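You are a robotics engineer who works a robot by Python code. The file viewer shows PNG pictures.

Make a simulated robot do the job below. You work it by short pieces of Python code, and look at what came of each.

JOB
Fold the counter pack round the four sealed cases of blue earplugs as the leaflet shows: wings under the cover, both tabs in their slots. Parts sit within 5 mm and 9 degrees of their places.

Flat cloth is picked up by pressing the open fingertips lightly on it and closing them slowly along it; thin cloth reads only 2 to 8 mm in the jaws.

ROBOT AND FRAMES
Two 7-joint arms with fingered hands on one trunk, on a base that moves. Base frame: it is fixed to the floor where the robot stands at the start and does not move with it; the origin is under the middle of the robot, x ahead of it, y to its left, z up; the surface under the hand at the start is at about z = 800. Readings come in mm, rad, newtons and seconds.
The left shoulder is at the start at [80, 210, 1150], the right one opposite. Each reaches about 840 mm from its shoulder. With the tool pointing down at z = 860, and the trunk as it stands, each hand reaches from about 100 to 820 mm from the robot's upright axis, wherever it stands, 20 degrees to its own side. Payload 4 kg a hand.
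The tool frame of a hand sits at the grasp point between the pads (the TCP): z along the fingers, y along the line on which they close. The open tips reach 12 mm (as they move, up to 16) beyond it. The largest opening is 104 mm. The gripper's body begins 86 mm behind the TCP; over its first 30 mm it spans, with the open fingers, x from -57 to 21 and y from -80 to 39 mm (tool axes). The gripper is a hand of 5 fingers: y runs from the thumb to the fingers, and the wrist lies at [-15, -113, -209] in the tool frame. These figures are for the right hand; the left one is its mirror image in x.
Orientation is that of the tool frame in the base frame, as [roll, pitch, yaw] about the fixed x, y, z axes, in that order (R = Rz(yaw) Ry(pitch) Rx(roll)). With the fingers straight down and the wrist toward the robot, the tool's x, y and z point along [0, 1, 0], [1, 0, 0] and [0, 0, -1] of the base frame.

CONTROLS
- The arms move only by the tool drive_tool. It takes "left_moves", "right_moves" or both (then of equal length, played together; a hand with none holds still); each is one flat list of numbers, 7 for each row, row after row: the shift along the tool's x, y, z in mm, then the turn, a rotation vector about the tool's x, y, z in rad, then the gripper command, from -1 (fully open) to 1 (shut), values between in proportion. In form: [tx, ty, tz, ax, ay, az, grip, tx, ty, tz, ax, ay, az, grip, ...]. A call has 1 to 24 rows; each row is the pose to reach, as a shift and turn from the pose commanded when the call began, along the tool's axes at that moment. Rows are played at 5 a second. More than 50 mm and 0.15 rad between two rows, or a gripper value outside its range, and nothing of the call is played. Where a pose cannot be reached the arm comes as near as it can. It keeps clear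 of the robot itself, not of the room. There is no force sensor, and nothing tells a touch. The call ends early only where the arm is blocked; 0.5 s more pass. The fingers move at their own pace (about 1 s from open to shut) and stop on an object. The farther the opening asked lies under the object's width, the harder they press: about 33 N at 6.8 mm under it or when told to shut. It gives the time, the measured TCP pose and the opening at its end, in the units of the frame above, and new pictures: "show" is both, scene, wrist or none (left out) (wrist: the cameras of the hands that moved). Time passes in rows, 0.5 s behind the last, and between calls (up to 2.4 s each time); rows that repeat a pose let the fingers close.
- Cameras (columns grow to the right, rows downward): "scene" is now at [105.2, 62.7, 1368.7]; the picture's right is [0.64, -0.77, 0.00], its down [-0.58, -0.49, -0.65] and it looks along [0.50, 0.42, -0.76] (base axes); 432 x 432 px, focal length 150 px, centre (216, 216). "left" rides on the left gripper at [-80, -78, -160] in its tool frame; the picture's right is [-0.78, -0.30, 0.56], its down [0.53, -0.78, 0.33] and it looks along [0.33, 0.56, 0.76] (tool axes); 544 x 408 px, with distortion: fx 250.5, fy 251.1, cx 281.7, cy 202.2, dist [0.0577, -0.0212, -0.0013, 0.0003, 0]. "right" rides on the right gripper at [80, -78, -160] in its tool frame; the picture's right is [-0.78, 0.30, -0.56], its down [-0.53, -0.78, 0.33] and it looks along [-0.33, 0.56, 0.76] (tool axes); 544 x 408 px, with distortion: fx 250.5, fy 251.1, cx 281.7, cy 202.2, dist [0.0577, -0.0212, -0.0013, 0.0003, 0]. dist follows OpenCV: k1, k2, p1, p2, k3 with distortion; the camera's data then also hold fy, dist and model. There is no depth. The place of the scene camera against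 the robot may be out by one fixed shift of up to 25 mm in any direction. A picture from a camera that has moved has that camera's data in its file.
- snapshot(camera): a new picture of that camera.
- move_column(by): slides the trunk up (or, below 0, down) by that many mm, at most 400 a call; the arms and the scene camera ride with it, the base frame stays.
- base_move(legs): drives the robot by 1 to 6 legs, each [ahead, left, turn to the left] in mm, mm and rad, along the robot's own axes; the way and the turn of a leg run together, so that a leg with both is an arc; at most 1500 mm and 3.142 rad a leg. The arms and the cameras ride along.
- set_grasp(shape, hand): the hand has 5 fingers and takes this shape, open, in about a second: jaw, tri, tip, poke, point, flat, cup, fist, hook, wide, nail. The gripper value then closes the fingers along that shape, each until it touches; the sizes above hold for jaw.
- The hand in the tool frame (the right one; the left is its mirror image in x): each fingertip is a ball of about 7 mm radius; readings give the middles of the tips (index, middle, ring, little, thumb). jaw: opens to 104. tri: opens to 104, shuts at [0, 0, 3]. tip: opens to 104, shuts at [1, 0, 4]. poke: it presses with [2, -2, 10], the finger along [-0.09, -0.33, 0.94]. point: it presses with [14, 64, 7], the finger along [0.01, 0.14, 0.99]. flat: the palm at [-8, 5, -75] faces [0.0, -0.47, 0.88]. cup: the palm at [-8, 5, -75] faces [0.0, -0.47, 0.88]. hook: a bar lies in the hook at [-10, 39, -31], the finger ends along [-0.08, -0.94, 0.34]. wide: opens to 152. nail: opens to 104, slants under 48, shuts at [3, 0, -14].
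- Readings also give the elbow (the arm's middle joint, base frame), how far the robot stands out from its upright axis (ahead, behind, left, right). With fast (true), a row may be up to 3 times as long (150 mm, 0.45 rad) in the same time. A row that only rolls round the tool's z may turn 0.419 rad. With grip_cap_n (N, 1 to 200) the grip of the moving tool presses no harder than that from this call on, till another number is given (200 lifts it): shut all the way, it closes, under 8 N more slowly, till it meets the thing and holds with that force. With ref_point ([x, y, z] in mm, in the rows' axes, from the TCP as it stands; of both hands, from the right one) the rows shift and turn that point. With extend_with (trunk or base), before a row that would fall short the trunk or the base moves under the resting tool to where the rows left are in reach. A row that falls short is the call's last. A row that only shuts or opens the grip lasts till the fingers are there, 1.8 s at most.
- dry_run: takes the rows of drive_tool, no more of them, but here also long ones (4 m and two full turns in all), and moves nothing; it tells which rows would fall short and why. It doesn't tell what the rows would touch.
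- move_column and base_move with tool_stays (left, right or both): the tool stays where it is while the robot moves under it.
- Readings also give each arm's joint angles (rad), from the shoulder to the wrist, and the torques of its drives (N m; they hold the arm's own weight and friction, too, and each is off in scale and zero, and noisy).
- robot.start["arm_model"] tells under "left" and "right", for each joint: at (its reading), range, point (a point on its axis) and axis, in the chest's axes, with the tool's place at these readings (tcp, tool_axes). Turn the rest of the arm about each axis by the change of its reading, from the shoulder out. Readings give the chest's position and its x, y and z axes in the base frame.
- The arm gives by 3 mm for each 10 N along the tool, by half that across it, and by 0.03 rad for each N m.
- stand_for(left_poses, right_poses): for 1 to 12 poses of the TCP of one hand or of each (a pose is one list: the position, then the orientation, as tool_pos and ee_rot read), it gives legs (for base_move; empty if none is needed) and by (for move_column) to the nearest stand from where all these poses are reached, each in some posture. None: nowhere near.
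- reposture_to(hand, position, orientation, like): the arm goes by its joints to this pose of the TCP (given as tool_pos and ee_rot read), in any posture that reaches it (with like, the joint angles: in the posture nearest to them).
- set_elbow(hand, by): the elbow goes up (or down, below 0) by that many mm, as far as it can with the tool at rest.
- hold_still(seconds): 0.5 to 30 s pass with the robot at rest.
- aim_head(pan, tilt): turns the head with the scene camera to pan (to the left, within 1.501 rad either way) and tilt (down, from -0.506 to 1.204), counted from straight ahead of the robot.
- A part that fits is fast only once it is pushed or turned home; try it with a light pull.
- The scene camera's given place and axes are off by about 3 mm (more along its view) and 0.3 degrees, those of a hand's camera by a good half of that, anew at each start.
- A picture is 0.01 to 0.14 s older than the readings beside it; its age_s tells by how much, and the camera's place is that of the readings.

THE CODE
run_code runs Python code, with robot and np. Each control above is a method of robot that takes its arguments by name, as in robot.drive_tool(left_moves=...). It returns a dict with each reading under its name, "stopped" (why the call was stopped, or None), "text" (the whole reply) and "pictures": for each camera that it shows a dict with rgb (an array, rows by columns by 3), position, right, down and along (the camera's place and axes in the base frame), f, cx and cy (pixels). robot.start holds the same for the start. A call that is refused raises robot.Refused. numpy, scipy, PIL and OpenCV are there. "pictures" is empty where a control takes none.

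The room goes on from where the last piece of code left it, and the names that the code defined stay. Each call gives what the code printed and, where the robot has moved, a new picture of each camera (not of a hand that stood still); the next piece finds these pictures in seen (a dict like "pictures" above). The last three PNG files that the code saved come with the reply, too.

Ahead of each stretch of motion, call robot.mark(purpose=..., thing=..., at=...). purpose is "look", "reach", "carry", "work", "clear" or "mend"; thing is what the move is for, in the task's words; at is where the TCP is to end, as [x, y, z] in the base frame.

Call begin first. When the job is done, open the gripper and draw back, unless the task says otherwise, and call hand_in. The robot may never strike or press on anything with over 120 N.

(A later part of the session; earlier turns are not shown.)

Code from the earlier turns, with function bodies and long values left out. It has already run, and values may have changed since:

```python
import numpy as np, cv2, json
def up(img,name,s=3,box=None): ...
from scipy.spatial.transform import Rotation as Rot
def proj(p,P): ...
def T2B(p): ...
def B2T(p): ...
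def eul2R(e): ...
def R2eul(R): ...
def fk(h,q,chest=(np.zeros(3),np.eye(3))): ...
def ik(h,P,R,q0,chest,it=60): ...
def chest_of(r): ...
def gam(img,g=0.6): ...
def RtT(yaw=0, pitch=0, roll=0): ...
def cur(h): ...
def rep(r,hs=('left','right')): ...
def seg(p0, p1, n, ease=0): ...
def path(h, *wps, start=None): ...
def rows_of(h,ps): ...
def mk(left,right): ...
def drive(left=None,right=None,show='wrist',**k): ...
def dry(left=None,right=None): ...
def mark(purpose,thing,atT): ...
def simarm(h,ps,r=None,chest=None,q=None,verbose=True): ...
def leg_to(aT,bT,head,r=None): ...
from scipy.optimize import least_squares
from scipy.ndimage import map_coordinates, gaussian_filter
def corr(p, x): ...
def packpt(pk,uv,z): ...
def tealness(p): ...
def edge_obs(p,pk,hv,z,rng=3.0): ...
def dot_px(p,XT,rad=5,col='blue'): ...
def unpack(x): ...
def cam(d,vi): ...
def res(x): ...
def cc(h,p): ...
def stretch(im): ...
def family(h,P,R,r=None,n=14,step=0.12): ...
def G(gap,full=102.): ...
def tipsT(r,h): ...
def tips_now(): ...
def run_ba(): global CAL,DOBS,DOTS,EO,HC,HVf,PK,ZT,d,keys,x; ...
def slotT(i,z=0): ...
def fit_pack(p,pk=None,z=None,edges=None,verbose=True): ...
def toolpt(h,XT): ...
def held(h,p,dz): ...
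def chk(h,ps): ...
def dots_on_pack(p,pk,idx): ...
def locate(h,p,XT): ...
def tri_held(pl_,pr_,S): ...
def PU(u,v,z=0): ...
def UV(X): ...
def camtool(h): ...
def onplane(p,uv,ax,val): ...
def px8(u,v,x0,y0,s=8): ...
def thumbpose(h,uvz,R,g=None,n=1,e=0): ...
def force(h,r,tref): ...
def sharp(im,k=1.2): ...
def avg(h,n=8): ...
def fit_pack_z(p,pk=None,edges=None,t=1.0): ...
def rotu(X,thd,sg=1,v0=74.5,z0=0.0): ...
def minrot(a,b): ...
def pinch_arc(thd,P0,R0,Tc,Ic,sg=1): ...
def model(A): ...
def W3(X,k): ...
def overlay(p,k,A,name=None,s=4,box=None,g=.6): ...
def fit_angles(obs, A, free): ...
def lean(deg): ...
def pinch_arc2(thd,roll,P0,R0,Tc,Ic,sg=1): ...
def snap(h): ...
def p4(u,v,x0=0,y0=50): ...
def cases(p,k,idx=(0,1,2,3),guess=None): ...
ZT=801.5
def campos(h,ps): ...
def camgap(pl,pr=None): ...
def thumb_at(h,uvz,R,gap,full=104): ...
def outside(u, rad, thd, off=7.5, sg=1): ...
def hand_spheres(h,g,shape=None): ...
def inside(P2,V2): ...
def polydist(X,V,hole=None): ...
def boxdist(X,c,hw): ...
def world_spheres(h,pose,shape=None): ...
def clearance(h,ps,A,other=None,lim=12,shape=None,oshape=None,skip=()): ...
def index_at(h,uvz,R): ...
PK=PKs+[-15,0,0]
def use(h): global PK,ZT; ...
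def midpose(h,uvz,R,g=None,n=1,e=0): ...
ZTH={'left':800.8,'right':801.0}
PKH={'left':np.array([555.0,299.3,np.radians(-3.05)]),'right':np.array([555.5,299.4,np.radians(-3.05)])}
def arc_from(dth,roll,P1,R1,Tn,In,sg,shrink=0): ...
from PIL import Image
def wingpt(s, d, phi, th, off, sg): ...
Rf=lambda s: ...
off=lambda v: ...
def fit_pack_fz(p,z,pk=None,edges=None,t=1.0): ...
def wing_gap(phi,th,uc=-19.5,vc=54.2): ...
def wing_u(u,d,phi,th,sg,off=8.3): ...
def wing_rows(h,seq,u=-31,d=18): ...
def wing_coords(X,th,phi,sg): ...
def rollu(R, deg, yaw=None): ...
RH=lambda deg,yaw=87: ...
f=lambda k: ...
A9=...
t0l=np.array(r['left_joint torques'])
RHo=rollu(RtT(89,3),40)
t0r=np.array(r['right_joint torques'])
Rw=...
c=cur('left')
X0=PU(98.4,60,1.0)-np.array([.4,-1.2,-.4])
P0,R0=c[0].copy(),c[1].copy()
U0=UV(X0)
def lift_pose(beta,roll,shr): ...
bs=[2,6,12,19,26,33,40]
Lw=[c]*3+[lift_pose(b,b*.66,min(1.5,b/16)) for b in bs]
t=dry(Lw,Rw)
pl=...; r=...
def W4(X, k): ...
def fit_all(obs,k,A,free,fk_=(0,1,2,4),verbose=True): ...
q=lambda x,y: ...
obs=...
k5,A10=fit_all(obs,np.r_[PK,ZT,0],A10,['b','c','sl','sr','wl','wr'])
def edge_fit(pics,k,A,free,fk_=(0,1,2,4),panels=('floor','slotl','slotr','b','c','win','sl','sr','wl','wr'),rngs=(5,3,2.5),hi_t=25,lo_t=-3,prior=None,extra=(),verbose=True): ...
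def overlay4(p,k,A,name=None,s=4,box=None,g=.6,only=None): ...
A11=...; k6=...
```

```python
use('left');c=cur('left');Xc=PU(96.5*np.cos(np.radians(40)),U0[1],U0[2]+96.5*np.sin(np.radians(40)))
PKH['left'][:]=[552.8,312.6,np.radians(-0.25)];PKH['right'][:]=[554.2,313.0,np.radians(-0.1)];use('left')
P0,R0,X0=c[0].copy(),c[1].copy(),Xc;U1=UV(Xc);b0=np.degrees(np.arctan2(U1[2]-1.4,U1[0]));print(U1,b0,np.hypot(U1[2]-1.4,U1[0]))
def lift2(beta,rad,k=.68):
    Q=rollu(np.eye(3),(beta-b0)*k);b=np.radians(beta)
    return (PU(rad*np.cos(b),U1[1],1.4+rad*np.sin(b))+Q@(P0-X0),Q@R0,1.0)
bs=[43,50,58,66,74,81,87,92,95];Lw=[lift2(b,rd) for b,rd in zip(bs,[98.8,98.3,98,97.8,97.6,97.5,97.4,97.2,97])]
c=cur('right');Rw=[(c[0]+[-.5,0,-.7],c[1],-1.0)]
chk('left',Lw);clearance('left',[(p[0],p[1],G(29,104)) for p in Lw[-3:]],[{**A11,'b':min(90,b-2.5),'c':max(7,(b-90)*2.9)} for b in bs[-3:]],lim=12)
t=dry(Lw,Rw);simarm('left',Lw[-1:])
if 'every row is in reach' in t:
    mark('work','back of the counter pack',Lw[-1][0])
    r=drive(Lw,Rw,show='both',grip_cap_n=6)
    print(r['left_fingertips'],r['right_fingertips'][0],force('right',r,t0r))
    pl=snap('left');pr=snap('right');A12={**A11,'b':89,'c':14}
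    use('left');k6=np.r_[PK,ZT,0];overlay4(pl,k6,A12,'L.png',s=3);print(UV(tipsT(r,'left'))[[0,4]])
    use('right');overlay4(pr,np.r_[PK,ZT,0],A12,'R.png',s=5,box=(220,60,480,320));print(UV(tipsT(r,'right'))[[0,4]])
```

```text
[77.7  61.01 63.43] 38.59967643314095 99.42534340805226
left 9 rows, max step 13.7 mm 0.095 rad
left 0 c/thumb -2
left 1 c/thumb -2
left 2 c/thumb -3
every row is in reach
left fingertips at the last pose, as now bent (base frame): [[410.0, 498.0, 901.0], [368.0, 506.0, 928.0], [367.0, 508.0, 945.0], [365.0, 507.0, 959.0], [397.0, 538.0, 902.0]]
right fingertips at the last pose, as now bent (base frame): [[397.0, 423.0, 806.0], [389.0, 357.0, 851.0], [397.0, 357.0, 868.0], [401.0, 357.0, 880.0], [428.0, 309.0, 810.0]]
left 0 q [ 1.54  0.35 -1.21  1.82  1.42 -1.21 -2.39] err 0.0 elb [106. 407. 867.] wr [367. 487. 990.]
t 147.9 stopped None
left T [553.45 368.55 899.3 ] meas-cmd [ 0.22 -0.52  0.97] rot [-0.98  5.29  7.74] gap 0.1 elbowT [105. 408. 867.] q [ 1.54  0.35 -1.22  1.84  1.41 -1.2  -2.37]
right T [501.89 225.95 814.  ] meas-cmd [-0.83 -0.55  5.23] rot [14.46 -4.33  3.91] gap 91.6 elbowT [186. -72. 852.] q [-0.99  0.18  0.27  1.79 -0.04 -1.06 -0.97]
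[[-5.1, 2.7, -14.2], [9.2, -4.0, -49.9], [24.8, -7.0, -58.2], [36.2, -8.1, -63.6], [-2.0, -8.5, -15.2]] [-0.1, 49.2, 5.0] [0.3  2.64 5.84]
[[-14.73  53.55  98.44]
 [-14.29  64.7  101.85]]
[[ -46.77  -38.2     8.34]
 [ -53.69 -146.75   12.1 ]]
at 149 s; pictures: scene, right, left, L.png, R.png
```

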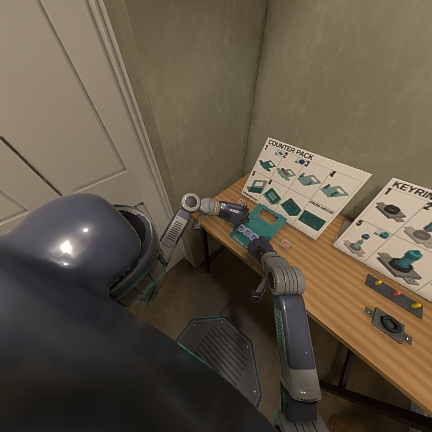

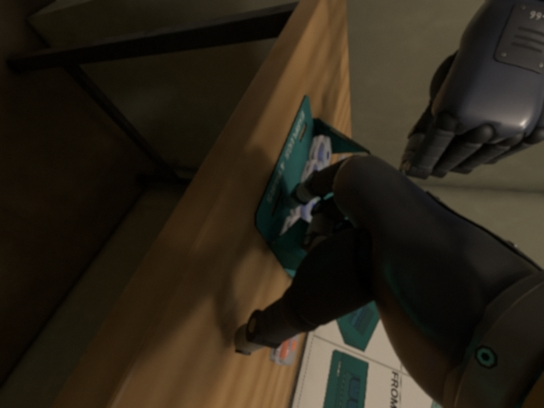

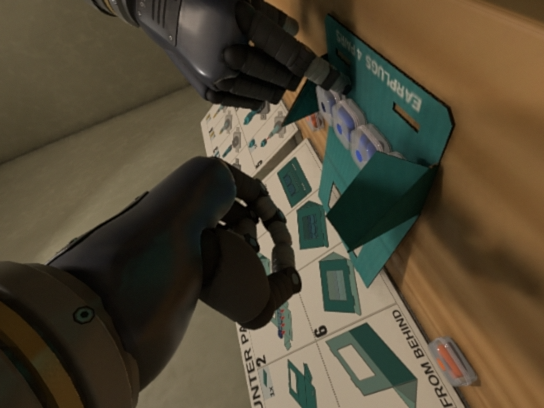

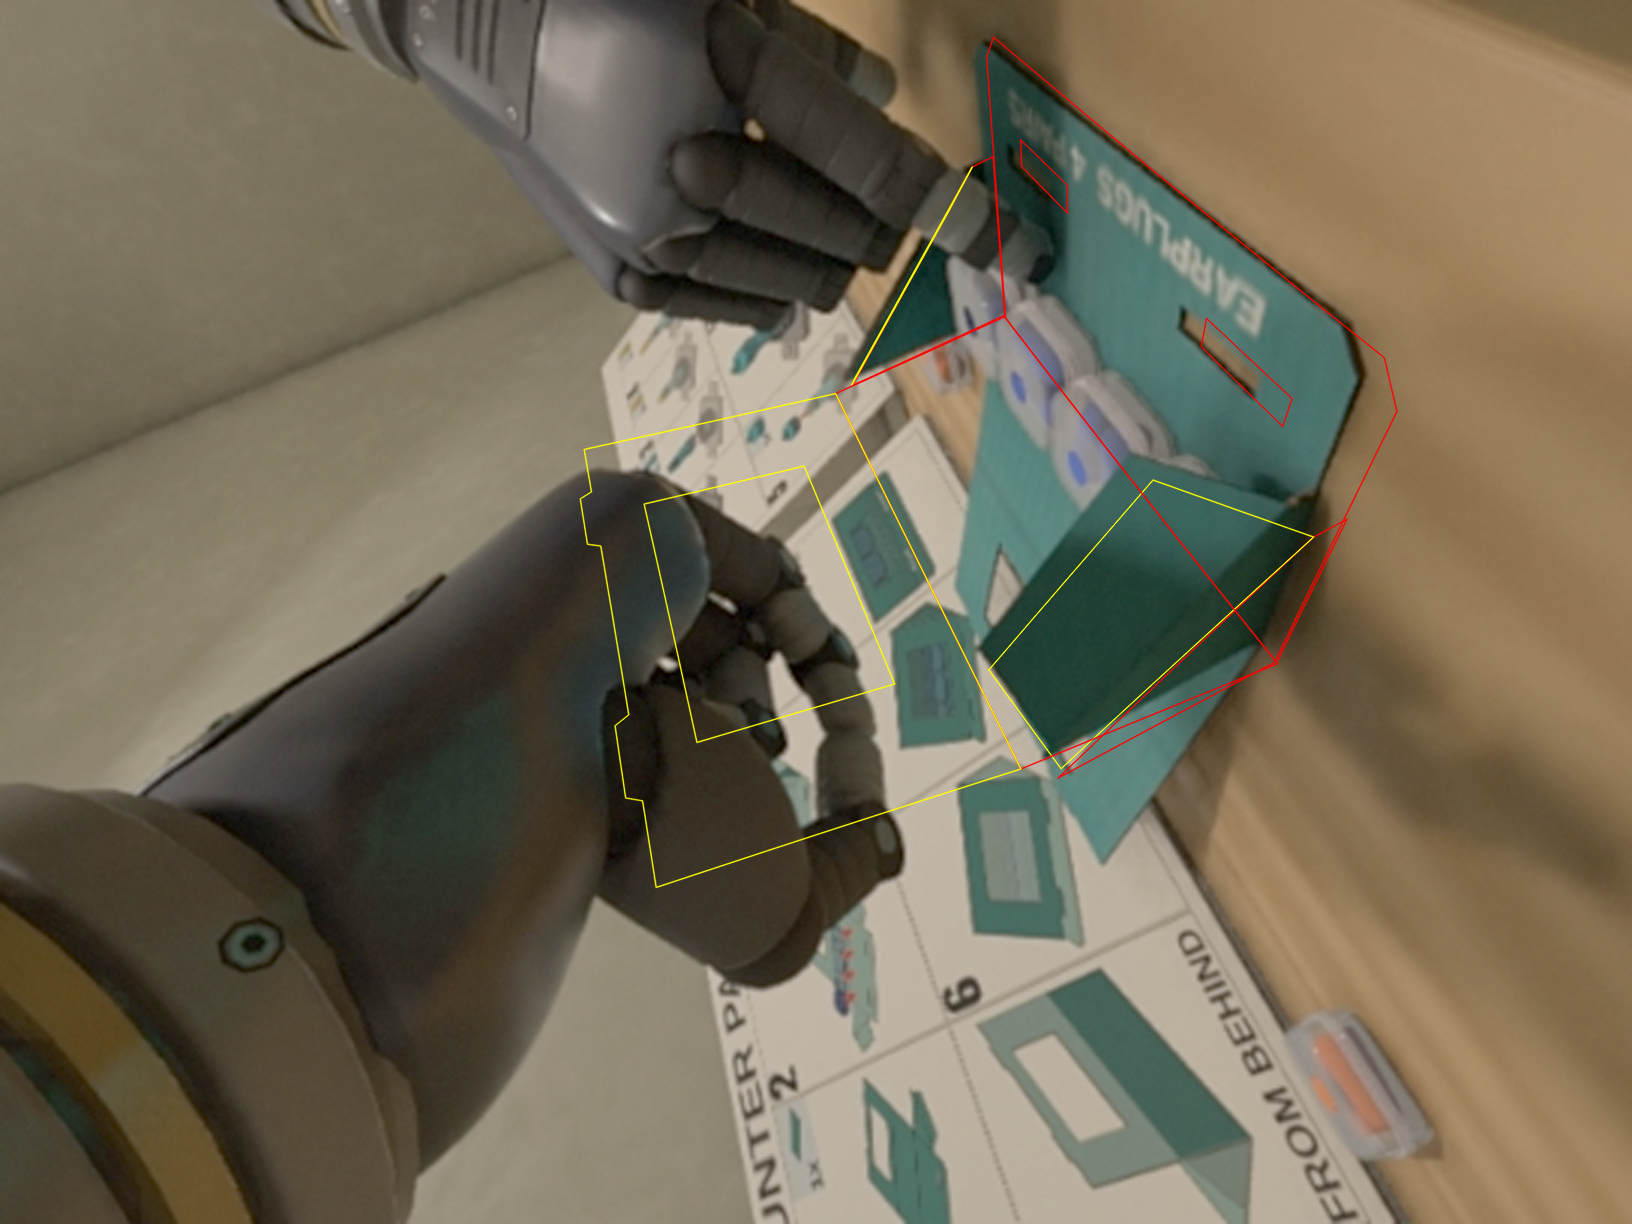

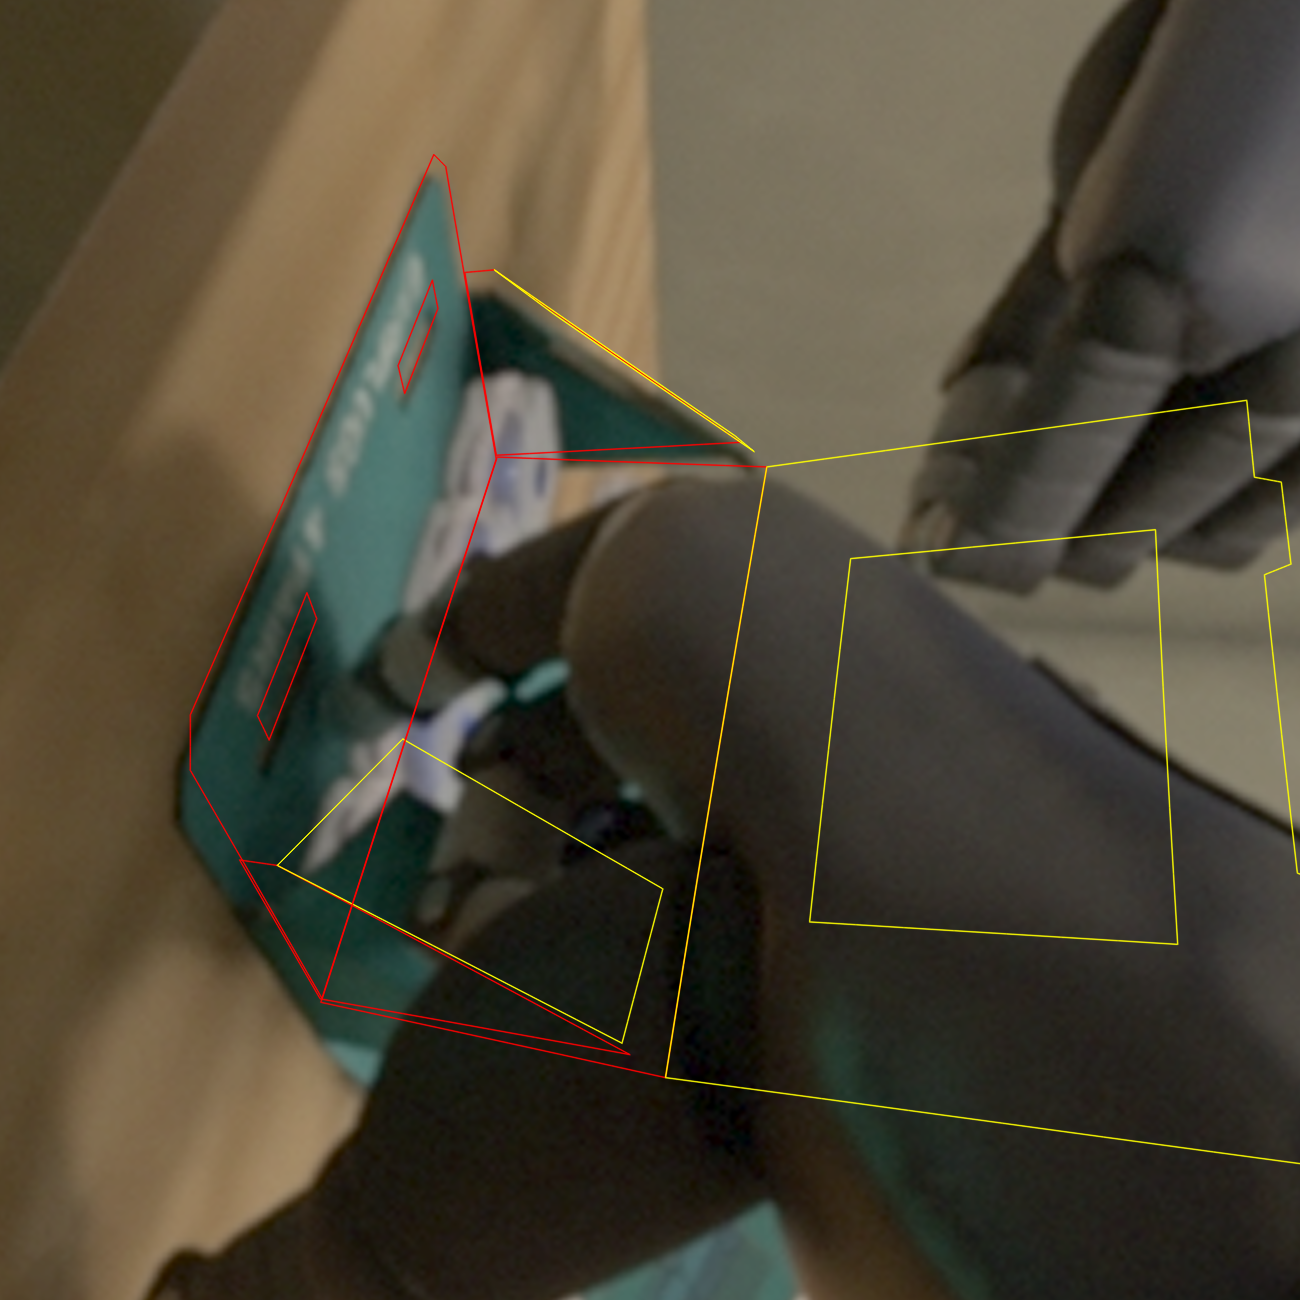

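```python
use('left');q=lambda x,y:px8(x,y,0,0,3)
obs=[(pl,'floor',0,q(1340,315)),(pl,'floor',1,q(1357,375)),(pl,'floor',5,q(985,42)),(pl,'slotl',0,q(1184,308)),(pl,'slotl',1,q(1263,383)),(pl,'c',1,q(1104,862)),(pl,'c',10,q(956,592)),(pl,'win',3,q(1000,545)),(pl,'wl',2,q(981,650)),(pl,'wl',1,q(1135,452)),(pl,'sl',2,q(1052,758)),(pl,'sr',2,q(846,386))]
k5,A12=fit_all(obs,np.r_[PK,ZT,0],{**A11,'b':15,'c':0},['b','c','sl','sr','wl'],fk_=(0,1,2))
k6,A12=edge_fit([pl],k5,A12,['b','c','sl','sr','wl'],fk_=(0,1,2,3),extra=obs,hi_t=15)
overlay4(pl,k6,A12,'L.png',s=5,box=(260,0,500,310))
sc=robot.snapshot(camera='scene')['pictures']['scene'];up(gam(sc['rgb'],.7),'S.png',14,box=(215,190,300,270))
up(gam(pl['rgb'],.55),'L2.png',7,box=(270,30,470,230))
```

```text
pack [554.82 306.56] yaw 1.51 z 801.3 tilt 0.0 {'b': 14.6, 'c': -1.3, 'sl': 82.3, 'sr': 91.6, 'wl': 64.8} res [ 1.   3.1 -0.1  0.4 -1.5  0.7 -0.6 -2.3 -0.2 -3.4  0.2  1.8  0.4 -0.6 -0.1 -0.5  0.5 -0.4 -0.7  1.  -1.   0.3  1.1 -0.6]
pack [554.1  306.65] yaw 1.14 z 801.8 tilt 0.0 {'b': '14.0+-0.3', 'c': '-0.6+-0.6', 'sl': '82.5+-0.5', 'sr': '91.2+-0.6', 'wl': '65.6+-1.9'} rms 0.65 {'floor': 41, 'slotl': 11, 'b': 25, 'c': 9, 'sr': 11, 'wr': 3}
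at 151 s; pictures: L.png, S.png, L2.png
```

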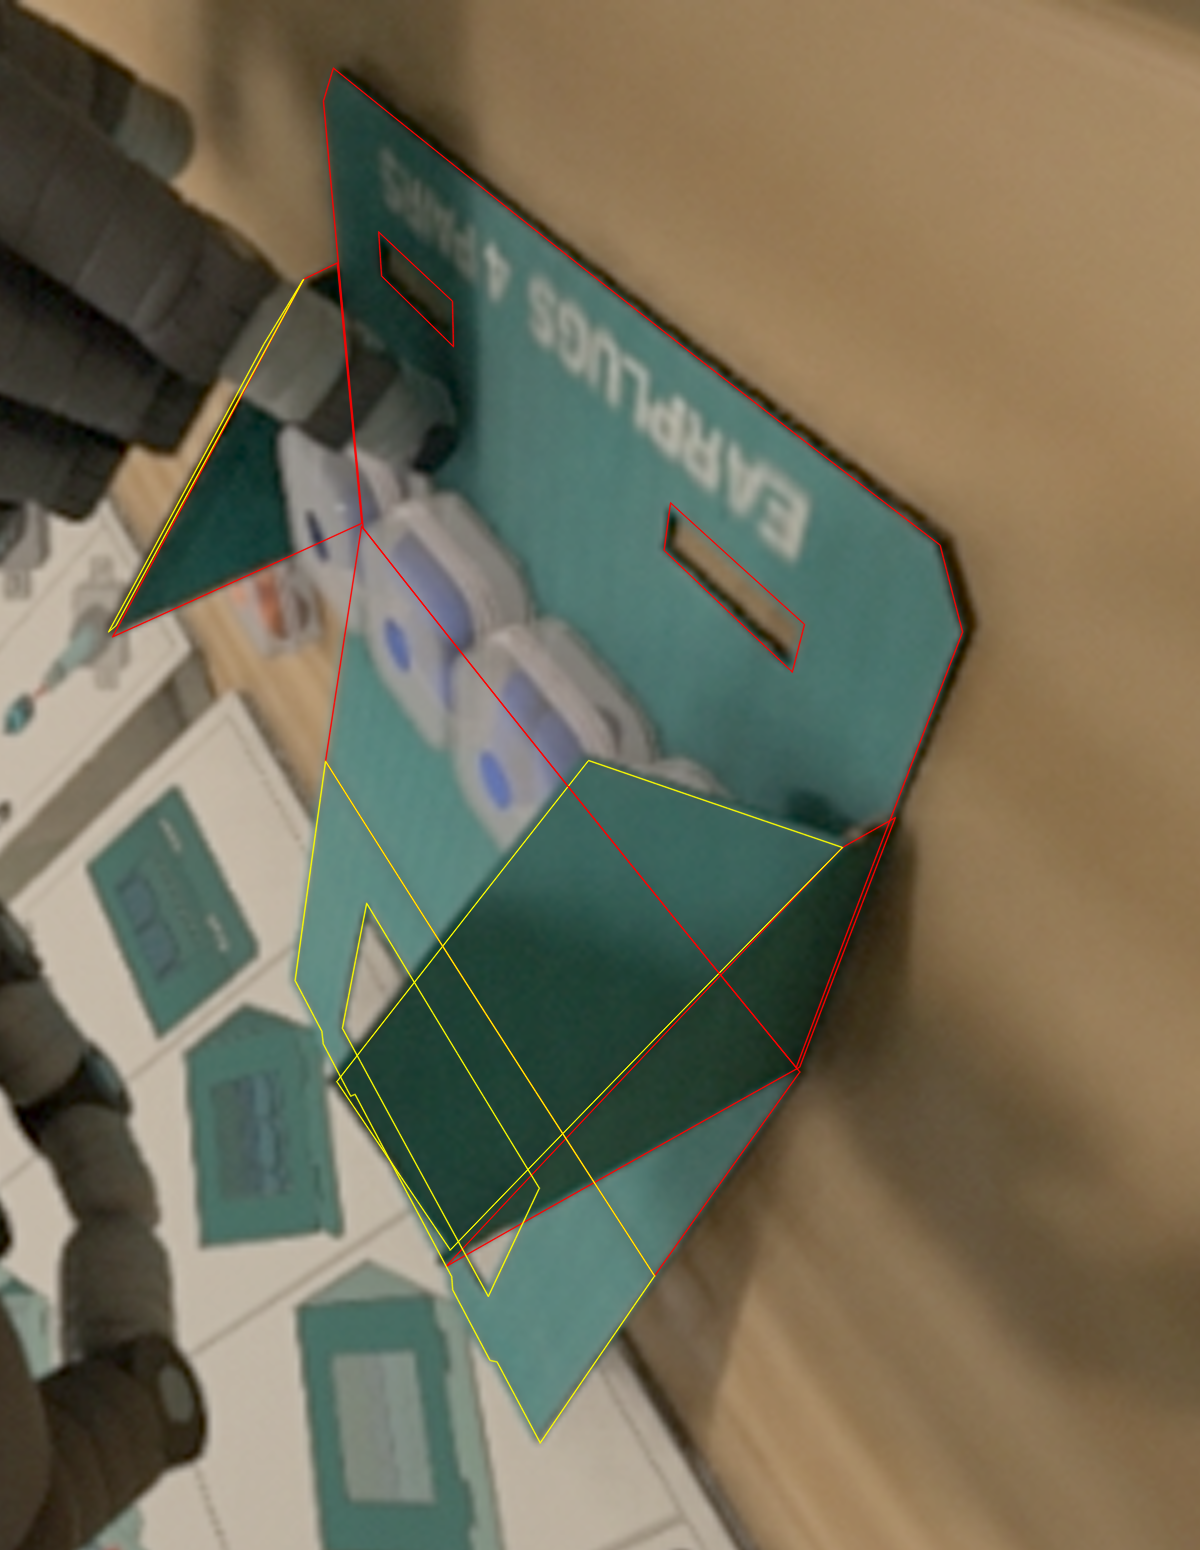

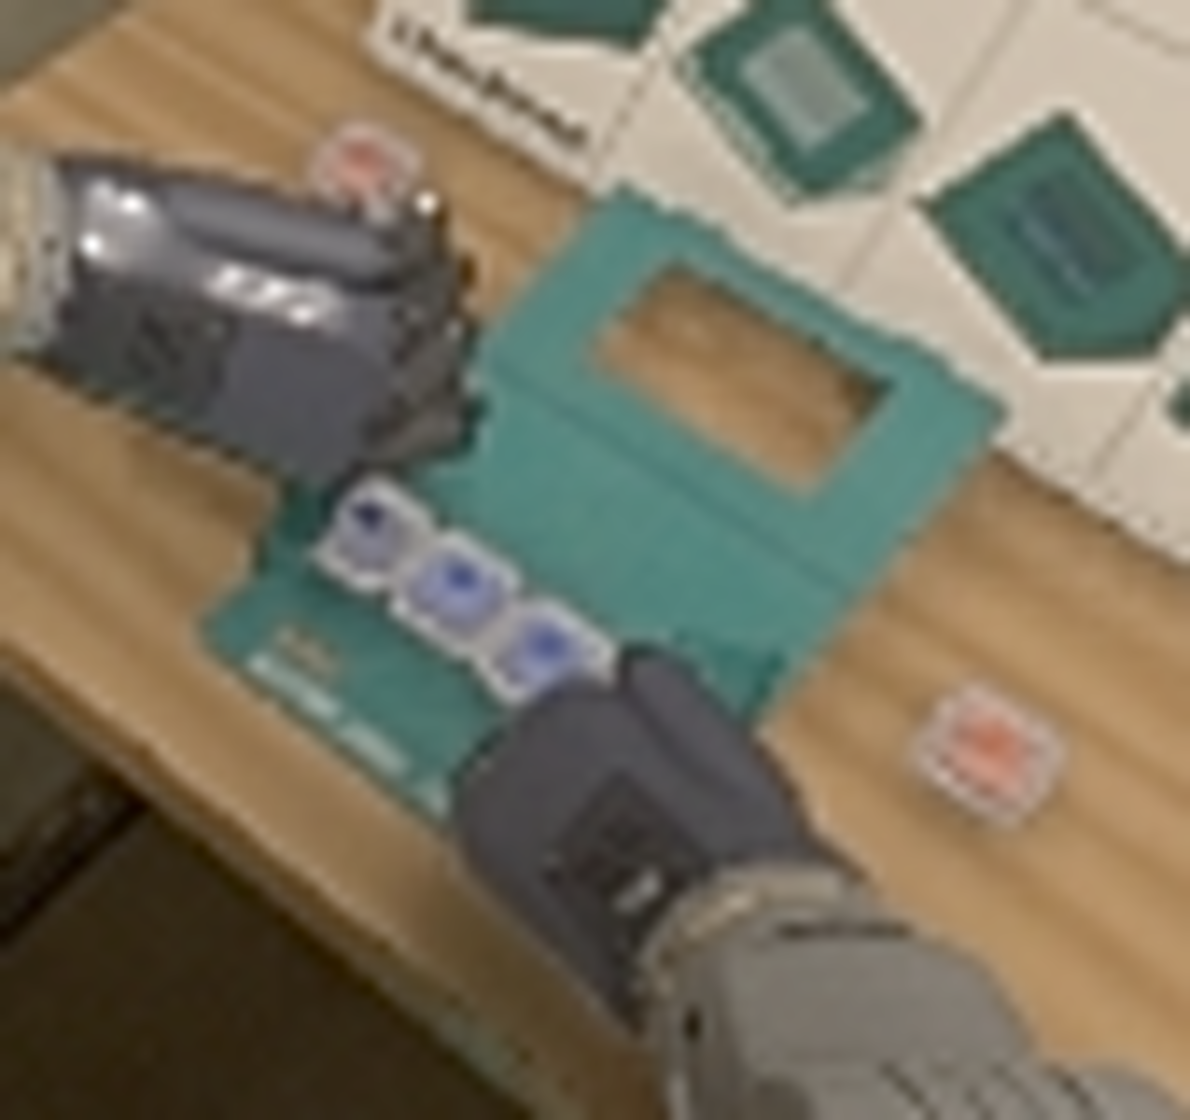

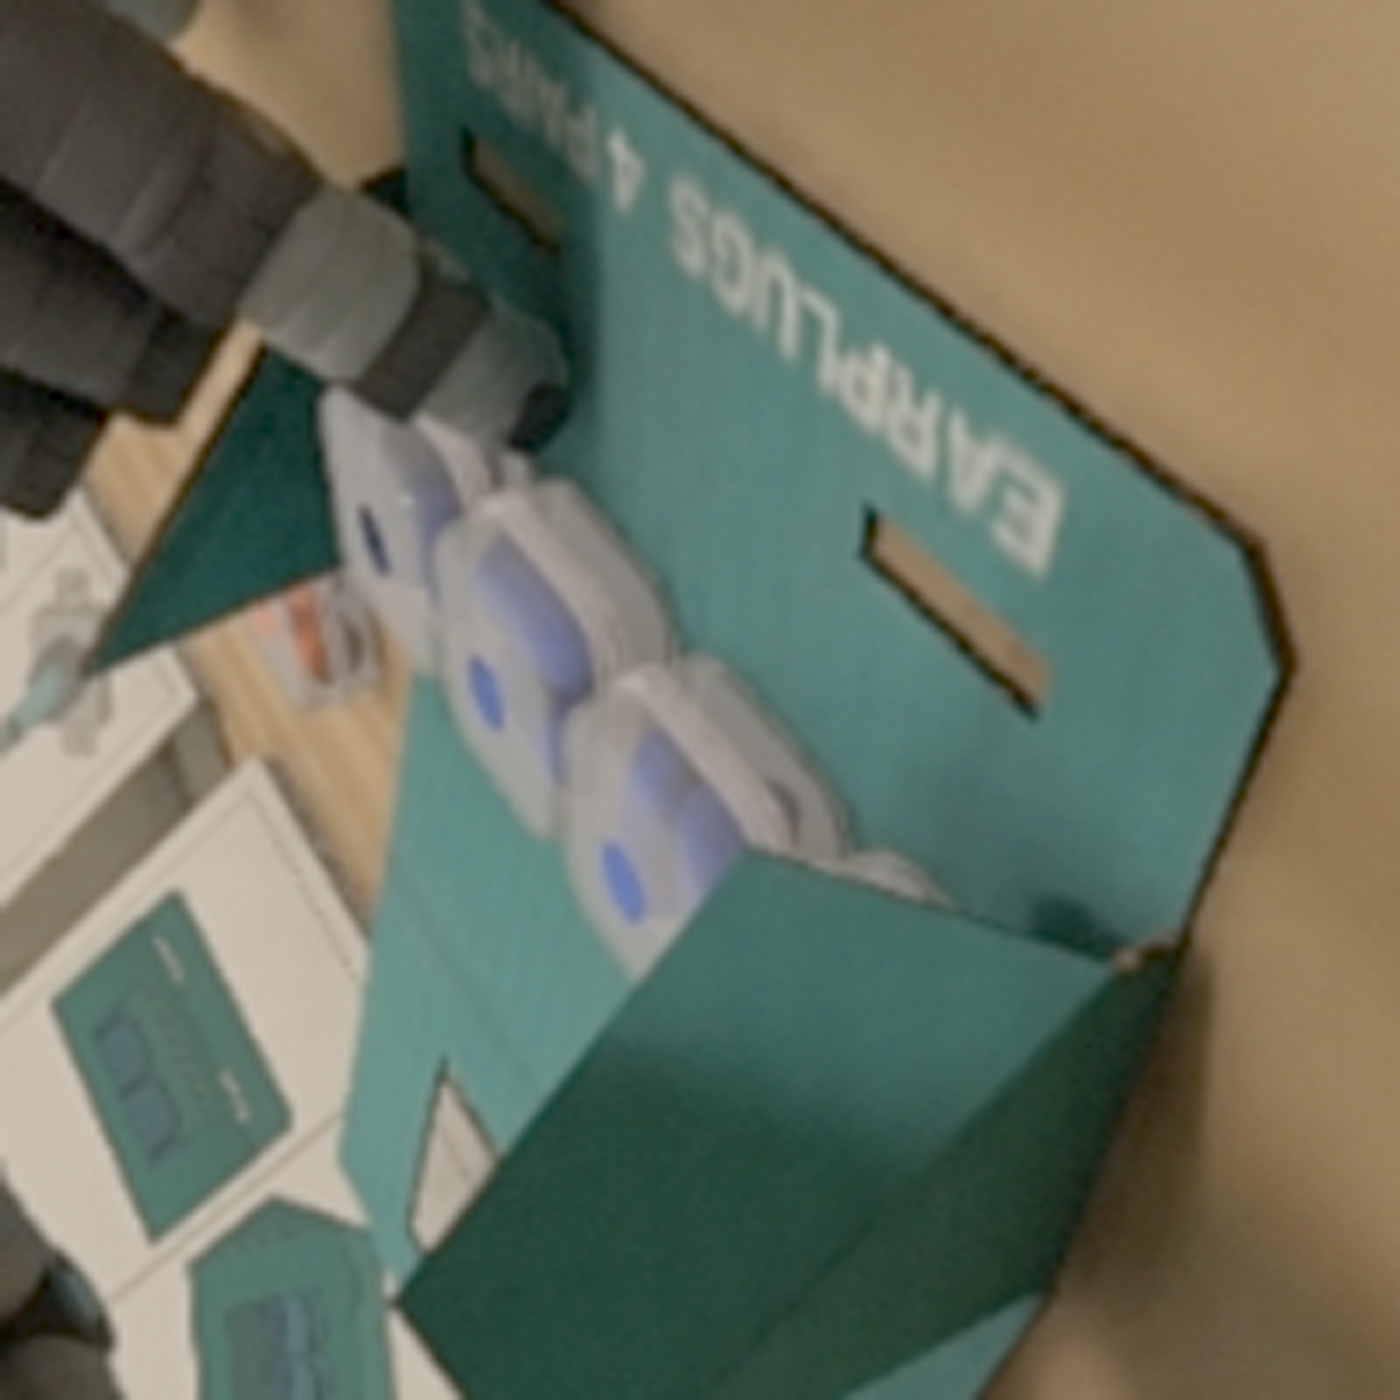

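```python
PKH['left'][:]=k6[:3];ZTH['left']=801.5;use('left');A12={**A12,'c':0.,'wl':61.,'wr':57.}
def RS(yaw,pitch,roll=0): return rollu(RtT(yaw+np.degrees(PK[2]),-pitch),roll)
def cover_pt(b,c,L,v,off=9.0):
    b,g=np.radians(b),np.radians(b+c);return np.array([64*np.cos(b)+L*np.cos(g)+off*np.sin(g),v,1+64*np.sin(b)+L*np.sin(g)-off*np.cos(g)])
def sweep(b,c,L,yaw,pitch,roll=0,v=64,off=9.0): return thumb_at('left',cover_pt(b,c,L,v,off),RS(yaw,pitch,roll),46)
for yaw,roll in ((-90,0),(-75,0),(-70,0),(-65,0),(-75,10),(-70,8),(-80,15)):
    p=sweep(14,0,72,yaw,28,roll,v=90,off=13.5);print(yaw,roll,end=' ');simarm('left',[p],q=np.array([0.34,1.23,-1.01,0.5,1.61,-1.2,-1.88]))
SW=[(14,0,72,-70,28,8,13.5),(20,3,72,-71,28,8,9),(29,7,72,-73,29,8,9),(39,11,72,-75,30,7,9),(50,12,72,-78,32,6,9),(61,12,72,-81,34,4,9),(72,12,72,-84,35,2,9),(82,12,72,-87,35,0,9),(90,14,72,-90,35,0,9),(90,30,71,-90,35,0,9),(90,45,70,-90,33,0,9),(90,60,68,-90,31,0,9),(90,75,66,-90,29,0,9),(90,90,65,-90,26,0,9),(90,105,67,-90,23,0,9),(90,120,71,-90,19,0,9),(90,135,75,-90,15,0,9)]
ps=[sweep(*s[:6],off=s[6]) for s in SW]
clearance('left',ps,[{**A12,'b':s[0],'c':s[1],'wl':61 if s[1]<110 else 90,'wr':57 if s[1]<110 else 90} for s in SW],lim=10)
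def parts(h,p,A,names=('c','b'),who=('index','middle','ring','little','palm','camera')):
    X,rad,nm=world_spheres(h,p);U_=UV(X)-[0,0,1];M=model(A);o={}
    for w in who:
        m=np.array([n==w for n in nm]);o[w]=round(float(min((polydist(U_[m],M[n],M['win'] if n=='c' else None)-rad[m]).min() for n in names)))
    return o
for s,p in zip(SW,ps): print(s[:2],parts('left',p,{**A12,'b':s[0],'c':s[1]}))
simarm('left',ps,q=np.array([0.34,1.23,-1.01,0.5,1.61,-1.2,-1.88]));
```

```text
-90 0 left 0 q [ 0.04  1.49 -0.86  0.03  1.82 -1.9  -2.46] err 263.1 elb [ 422.  368. 1115.] wr [ 722.  386. 1111.]
-75 0 left 0 q [ 0.25  1.34 -0.78  0.03  1.91 -1.62 -2.07] err 111.5 elb [ 396.  423. 1069.] wr [ 681.  503. 1021.]
-70 0 left 0 q [ 0.33  1.26 -0.77  0.03  1.91 -1.51 -1.93] err 35.3 elb [ 379.  441. 1046.] wr [653. 542. 975.]
-65 0 left 0 q [ 0.45  1.14 -0.79  0.26  1.89 -1.38 -1.75] err 0.0 elb [ 349.  463. 1013.] wr [629. 554. 955.]
-75 10 left 0 q [ 0.37  1.21 -0.76  0.03  1.93 -1.53 -2.1 ] err 0.9 elb [ 369.  449. 1033.] wr [635. 561. 949.]
-70 8 left 0 q [ 0.46  1.12 -0.77  0.26  1.92 -1.43 -1.93] err 0.0 elb [ 346.  463. 1010.] wr [625. 559. 948.]
-80 15 left 0 q [ 0.34  1.24 -0.77  0.03  1.94 -1.59 -2.25] err 33.5 elb [ 376.  443. 1042.] wr [648. 548. 967.]
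left 0 c/thumb 6, table/thumb 6, leaflet/little 23
left 1 c/thumb 1
left 2 c/thumb 1
left 3 c/thumb 0
left 4 c/thumb 0
left 5 c/thumb 0
left 6 c/thumb 0
left 7 c/thumb 0
left 8 c/thumb 0
left 9 c/thumb -1
left 10 c/thumb -1
left 11 c/thumb -1
left 12 c/thumb -1
left 13 c/thumb -0
left 14 c/thumb 1, hand/index 19
left 15 c/thumb 1, hand/index 17
left 16 sl/thumb 4, wl/thumb 3, b/little 7, c/thumb 1, hand/index 3
(14, 0) {'index': 6, 'middle': 11, 'ring': 20, 'little': 36, 'palm': 57, 'camera': 112}
(20, 3) {'index': 9, 'middle': 13, 'ring': 22, 'little': 38, 'palm': 59, 'camera': 129}
(29, 7) {'index': 8, 'middle': 10, 'ring': 21, 'little': 37, 'palm': 56, 'camera': 144}
(39, 11) {'index': 8, 'middle': 9, 'ring': 22, 'little': 39, 'palm': 53, 'camera': 144}
(50, 12) {'index': 9, 'middle': 11, 'ring': 25, 'little': 41, 'palm': 51, 'camera': 142}
(61, 12) {'index': 11, 'middle': 13, 'ring': 28, 'little': 45, 'palm': 52, 'camera': 140}
(72, 12) {'index': 14, 'middle': 17, 'ring': 32, 'little': 49, 'palm': 53, 'camera': 140}
(82, 12) {'index': 16, 'middle': 20, 'ring': 36, 'little': 53, 'palm': 55, 'camera': 140}
(90, 14) {'index': 17, 'middle': 23, 'ring': 39, 'little': 56, 'palm': 58, 'camera': 141}
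(90, 30) {'index': 22, 'middle': 29, 'ring': 45, 'little': 62, 'palm': 61, 'camera': 142}
(90, 45) {'index': 25, 'middle': 34, 'ring': 49, 'little': 65, 'palm': 66, 'camera': 143}
(90, 60) {'index': 28, 'middle': 37, 'ring': 50, 'little': 64, 'palm': 70, 'camera': 145}
(90, 75) {'index': 30, 'middle': 38, 'ring': 47, 'little': 58, 'palm': 76, 'camera': 149}
(90, 90) {'index': 29, 'middle': 35, 'ring': 41, 'little': 49, 'palm': 79, 'camera': 154}
(90, 105) {'index': 27, 'middle': 30, 'ring': 31, 'little': 36, 'palm': 66, 'camera': 159}
(90, 120) {'index': 21, 'middle': 24, 'ring': 20, 'little': 20, 'palm': 48, 'camera': 158}
(90, 135) {'index': 15, 'middle': 17, 'ring': 9, 'little': 4, 'palm': 27, 'camera': 146}
left 0 q [ 0.47  1.07 -0.79  0.4   1.9  -1.37 -1.85] err 0.0 elb [337. 461. 994.] wr [625. 533. 948.]
left 4 q [ 0.65  1.05 -0.81  0.79  1.91 -1.54 -1.59] err 0.0 elb [305. 495. 992.] wr [ 599.  545. 1029.]
left 8 q [ 0.8   0.98 -0.84  1.04  1.98 -1.78 -1.42] err 0.0 elb [268. 511. 975.] wr [ 557.  551. 1051.]
left 12 q [ 0.97  0.82 -0.94  1.29  1.84 -1.78 -1.41] err 0.0 elb [217. 505. 939.] wr [ 504.  537. 1022.]
left 16 q [ 0.97  0.77 -1.07  1.3   1.58 -1.68 -1.48] err 0.0 elb [211. 498. 931.] wr [507. 501. 987.]
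at 151 s; pictures: none, as the robot has not moved
```

```python
use('left');c=cur('left');RI=RS(-68,28,9);g=G(46,104)
rv=Rot.from_matrix(c[1].T@RI).as_rotvec();print('turn',np.linalg.norm(rv));Rf=lambda s:c[1]@Rot.from_rotvec(rv*s).as_matrix()
print('thumb(46) now',UV(c[0]+c[1]@np.array([-0.9,-30.3,-14.2])))
e=cover_pt(14,0,72,64,13.5);print(e)
from scipy.interpolate import CubicSpline
t0=UV(c[0]+c[1]@np.array([-0.9,-30.3,-14.2]))
kn=np.array([0,3,6,9,11,13,15]);Pn=np.array([t0,[22,94,100],[76,98,76],[122,97,43],[e[0]-1,92,24],[e[0],80,e[2]],e]);cs=CubicSpline(kn,Pn,bc_type='clamped')
Lw=[thumb_at('left',cs(i),Rf(min(1,(i-.25)/10.25)),46) for i in range(1,16)]
chk('left',Lw);clearance('left',Lw,A12,lim=12);t=dry(Lw);simarm('left',Lw)
for i in range(8,16): print(cs(i).round(1),end=' ')
```

```text
turn 1.1234611490990962
thumb(46) now [-11.6   93.32 101.62]
[135.23  64.    20.8 ]
left 15 rows, max step 20.5 mm 0.110 rad
left 10 c/index 9, table/thumb 9
left 11 c/index 6, table/thumb 6, leaflet/little 25
left 12 c/index 6, table/thumb 6, leaflet/little 25
left 13 c/thumb 5, table/thumb 6, leaflet/little 25
left 14 c/thumb 5, table/thumb 6, leaflet/little 25
every row is in reach
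left fingertips at the last pose, as now bent (base frame): [[558.0, 537.0, 839.0], [546.0, 563.0, 876.0], [554.0, 578.0, 882.0], [560.0, 588.0, 888.0], [554.0, 546.0, 834.0]]
left 0 q [ 1.47  0.42 -1.19  1.79  1.45 -1.19 -2.28] err 0.0 elb [111. 428. 875.] wr [378. 491. 998.]
left 3 q [ 1.16  0.69 -1.07  1.53  1.6  -1.14 -1.96] err 0.0 elb [169. 492. 914.] wr [ 452.  512. 1013.]
left 6 q [ 0.88  0.88 -0.98  1.09  1.8  -1.19 -1.86] err 0.0 elb [241. 507. 953.] wr [537. 538. 995.]
left 9 q [ 0.58  1.06 -0.9   0.51  1.98 -1.33 -1.87] err 0.0 elb [317. 486. 994.] wr [607. 558. 959.]
left 12 q [ 0.52  1.07 -0.89  0.41  2.01 -1.34 -1.88] err 0.0 elb [330. 473. 998.] wr [617. 547. 946.]
left 14 q [ 0.52  1.05 -0.9   0.48  2.   -1.3  -1.84] err 0.0 elb [326. 472. 991.] wr [618. 531. 946.]
[109.5  98.2  54.3] [122.  97.  43.] [130.1  95.   32. ] [134.2  92.   24. ] [135.4  87.5  21. ] [135.2  80.   20.8] [135.2  69.6  20.8] [135.2  64.   20.8]
at 153 s; pictures: scene
```

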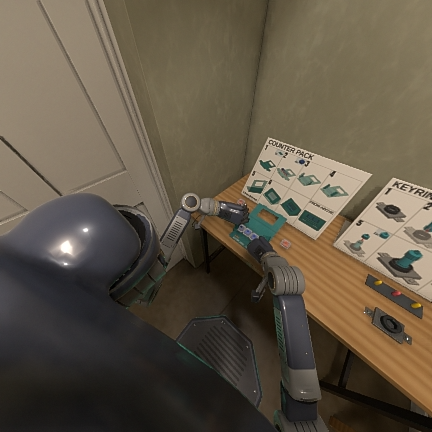

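```python
pl=snap('left');k7,A13=edge_fit([pl],k6,A12,['b'],fk_=(0,1,2),hi_t=15)
if np.linalg.norm(k7[:2]-k6[:2])<2.5:
    mark('mend','cover of the counter pack',Lw[-1][0])
    r=drive(Lw,None,show='both',grip_cap_n=30)
    print(r['left_fingertips'],r['right_fingertips'][0]);print(UV(tipsT(r,'left'))[[0,4]])
    pl=snap('left');k7,A13=edge_fit([pl],k6,A12,['b','c'],fk_=(0,1,2,3),hi_t=15);overlay4(pl,k7,A13,'L.png',s=3)
```

```text
pack [553.31 307.43] yaw 0.91 z 801.8 tilt 0.0 {'b': '13.4+-0.2'} rms 0.19 {'floor': 41, 'slotl': 11, 'b': 24, 'c': 10, 'sr': 10, 'wr': 4}
t 159.2 stopped None
left T [703.92 343.35 825.  ] meas-cmd [ 2.35  0.42 -1.06] rot [-4.61  4.06  2.82] gap 44.5 elbowT [324. 471. 984.] q [ 0.53  1.03 -0.85  0.52  1.95 -1.3  -1.81]
[[-1.2, 29.9, -13.8], [9.5, -4.1, -47.1], [25.1, -6.3, -56.1], [37.2, -8.2, -62.3], [-0.7, -30.9, -13.7]] [0.4, 49.1, 3.6]
[[152.85  14.93  50.47]
 [137.67  64.66  18.95]]
pack [553.09 307.95] yaw 1.19 z 800.9 tilt 0.0 {'b': '13.7+-0.2', 'c': '1.0+-0.4'} rms 0.20 {'b': 24, 'c': 27, 'win': 38, 'sr': 11}
at 160 s; pictures: scene, left, L.png
```

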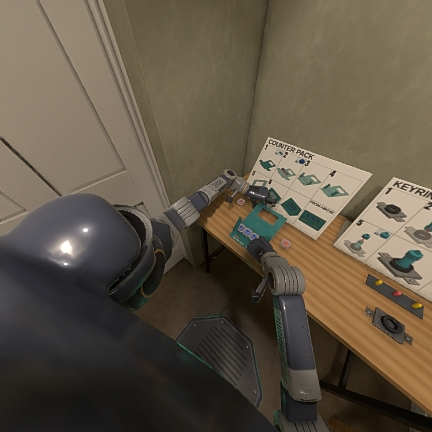

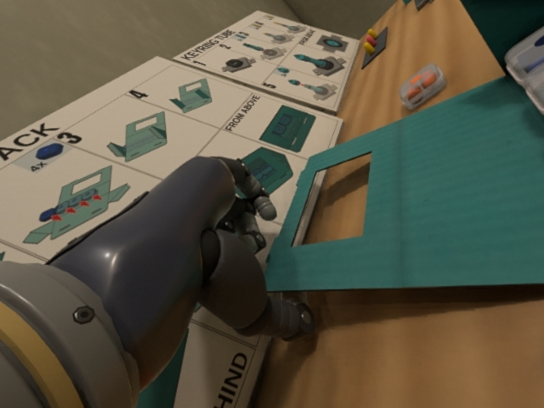

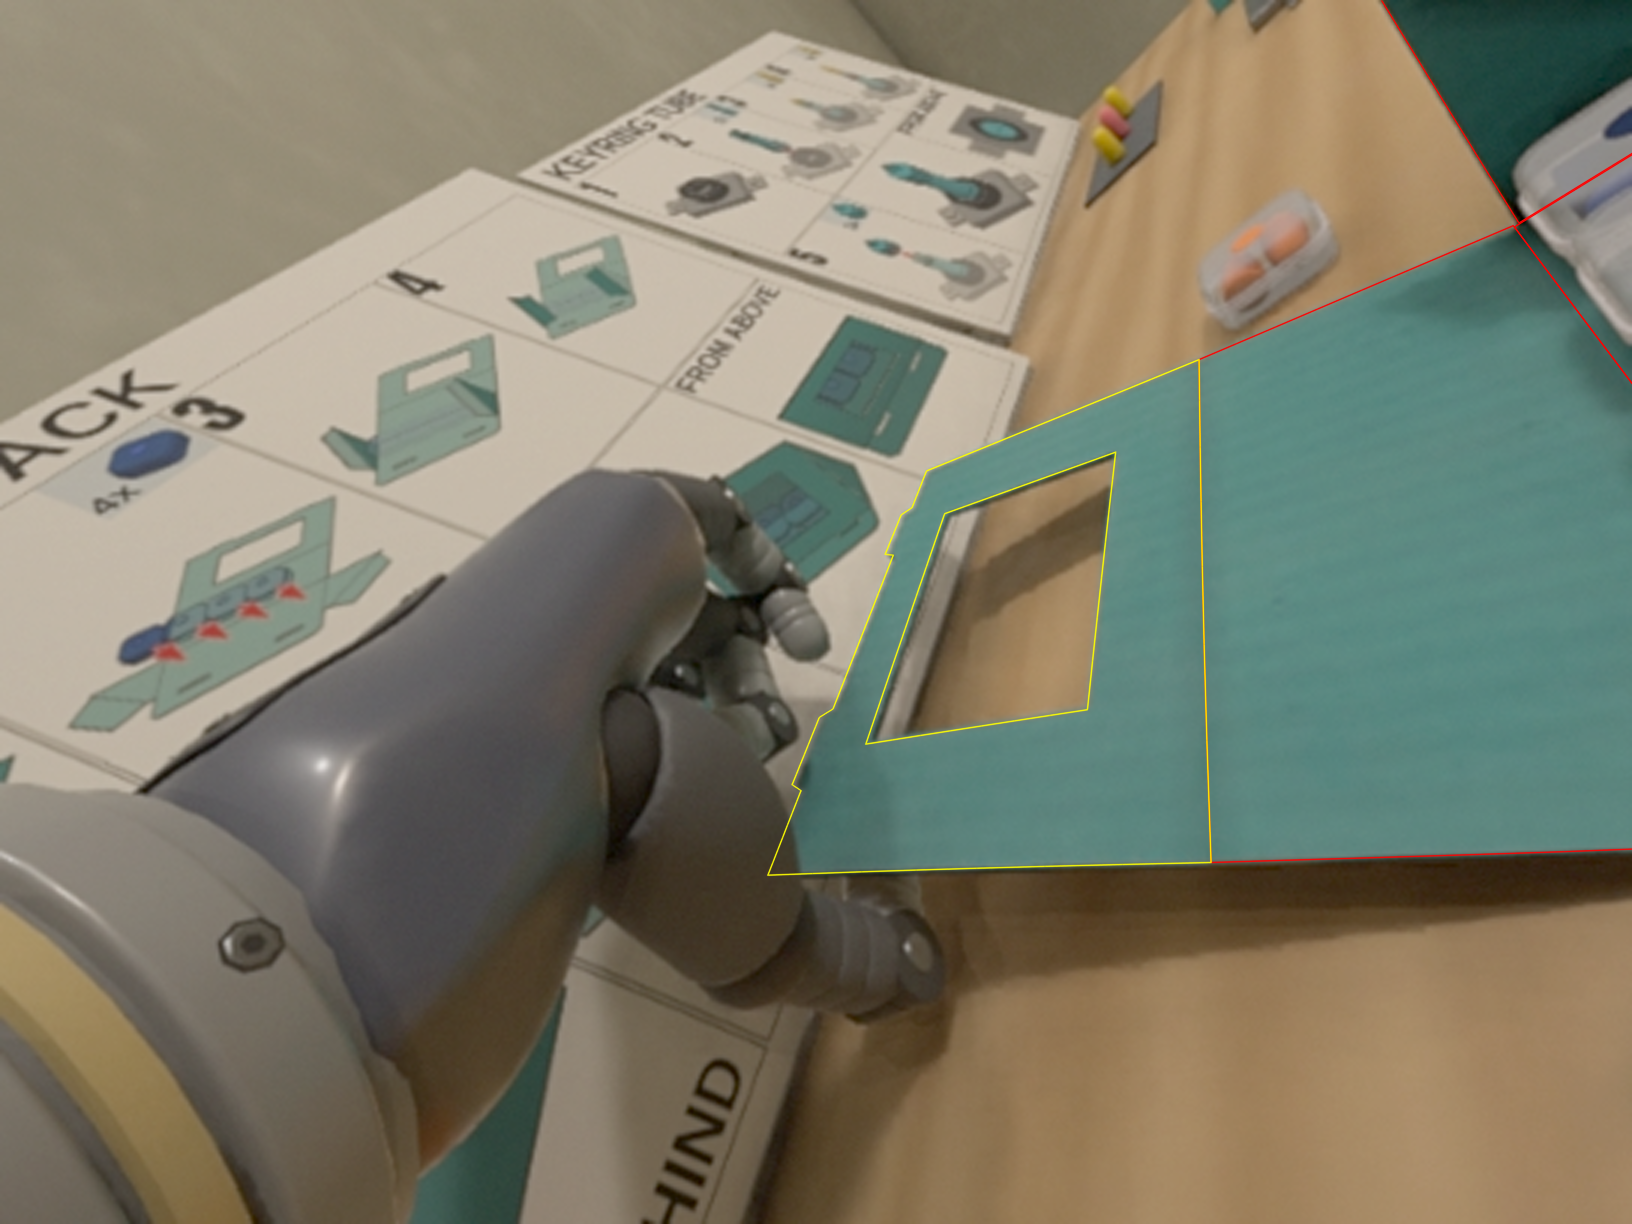

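```python
PKH['left'][:]=[553.2,307.7,np.radians(1.1)];ZTH['left']=801.3;use('left')
SW=[(15,1,72,-68,28,9),(19,3,72,-69,28,9),(25,6,72,-71,28.5,8.5),(32,9,72,-73,29,8),(40,11,72,-75,30,7),(48,12,72,-77.5,31.5,6),(56,12,72,-80,33,5),(64,12,72,-82,34,3.5),(72,12,72,-84.5,35,2),(79,12,72,-86.5,35,1),(85,12,72,-88.5,35,0),(89,13,72,-90,35,0),(90,16,72,-90,35,0)]
Lw=[sweep(*s,v=63.5) for s in SW];chk('left',Lw);t=dry(Lw)
if 'every row is in reach' in t:
    mark('work','back of the counter pack',Lw[-1][0])
    r=drive(Lw,None,show='both')
    print(r['left_fingertips'][4],r['right_fingertips'][0],force('right',r,t0r));print(UV(tipsT(r,'left'))[[0,4]])
    pl=snap('left');pr=snap('right');A13={**A12,'b':90,'c':16};k7=np.r_[PK,ZT,0];overlay4(pl,k7,A13,'L.png',s=3)
    use('right');overlay4(pr,np.r_[PKH['left'],ZT,0],A13,'R.png',s=4,box=(220,20,544,320))
```

```text
left 13 rows, max step 22.5 mm 0.053 rad
every row is in reach
left fingertips at the last pose, as now bent (base frame): [[421.0, 469.0, 973.0], [415.0, 516.0, 980.0], [428.0, 529.0, 986.0], [438.0, 537.0, 990.0], [405.0, 516.0, 938.0]]
t 165.3 stopped None
left T [543.22 337.7  944.8 ] meas-cmd [ 0.9  -0.34  1.06] rot [-2.73 -0.06  6.13] gap 45.2 elbowT [261. 524. 978.] q [ 0.85  1.   -0.94  1.08  2.05 -1.74 -1.42]
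[-1.1, -29.4, -15.8] [0.9, 49.9, 3.6] [-0.52  0.71  6.71]
[[-10.5   13.68 172.  ]
 [-10.7   63.31 139.49]]
at 166 s; pictures: scene, left, L.png, R.png
```

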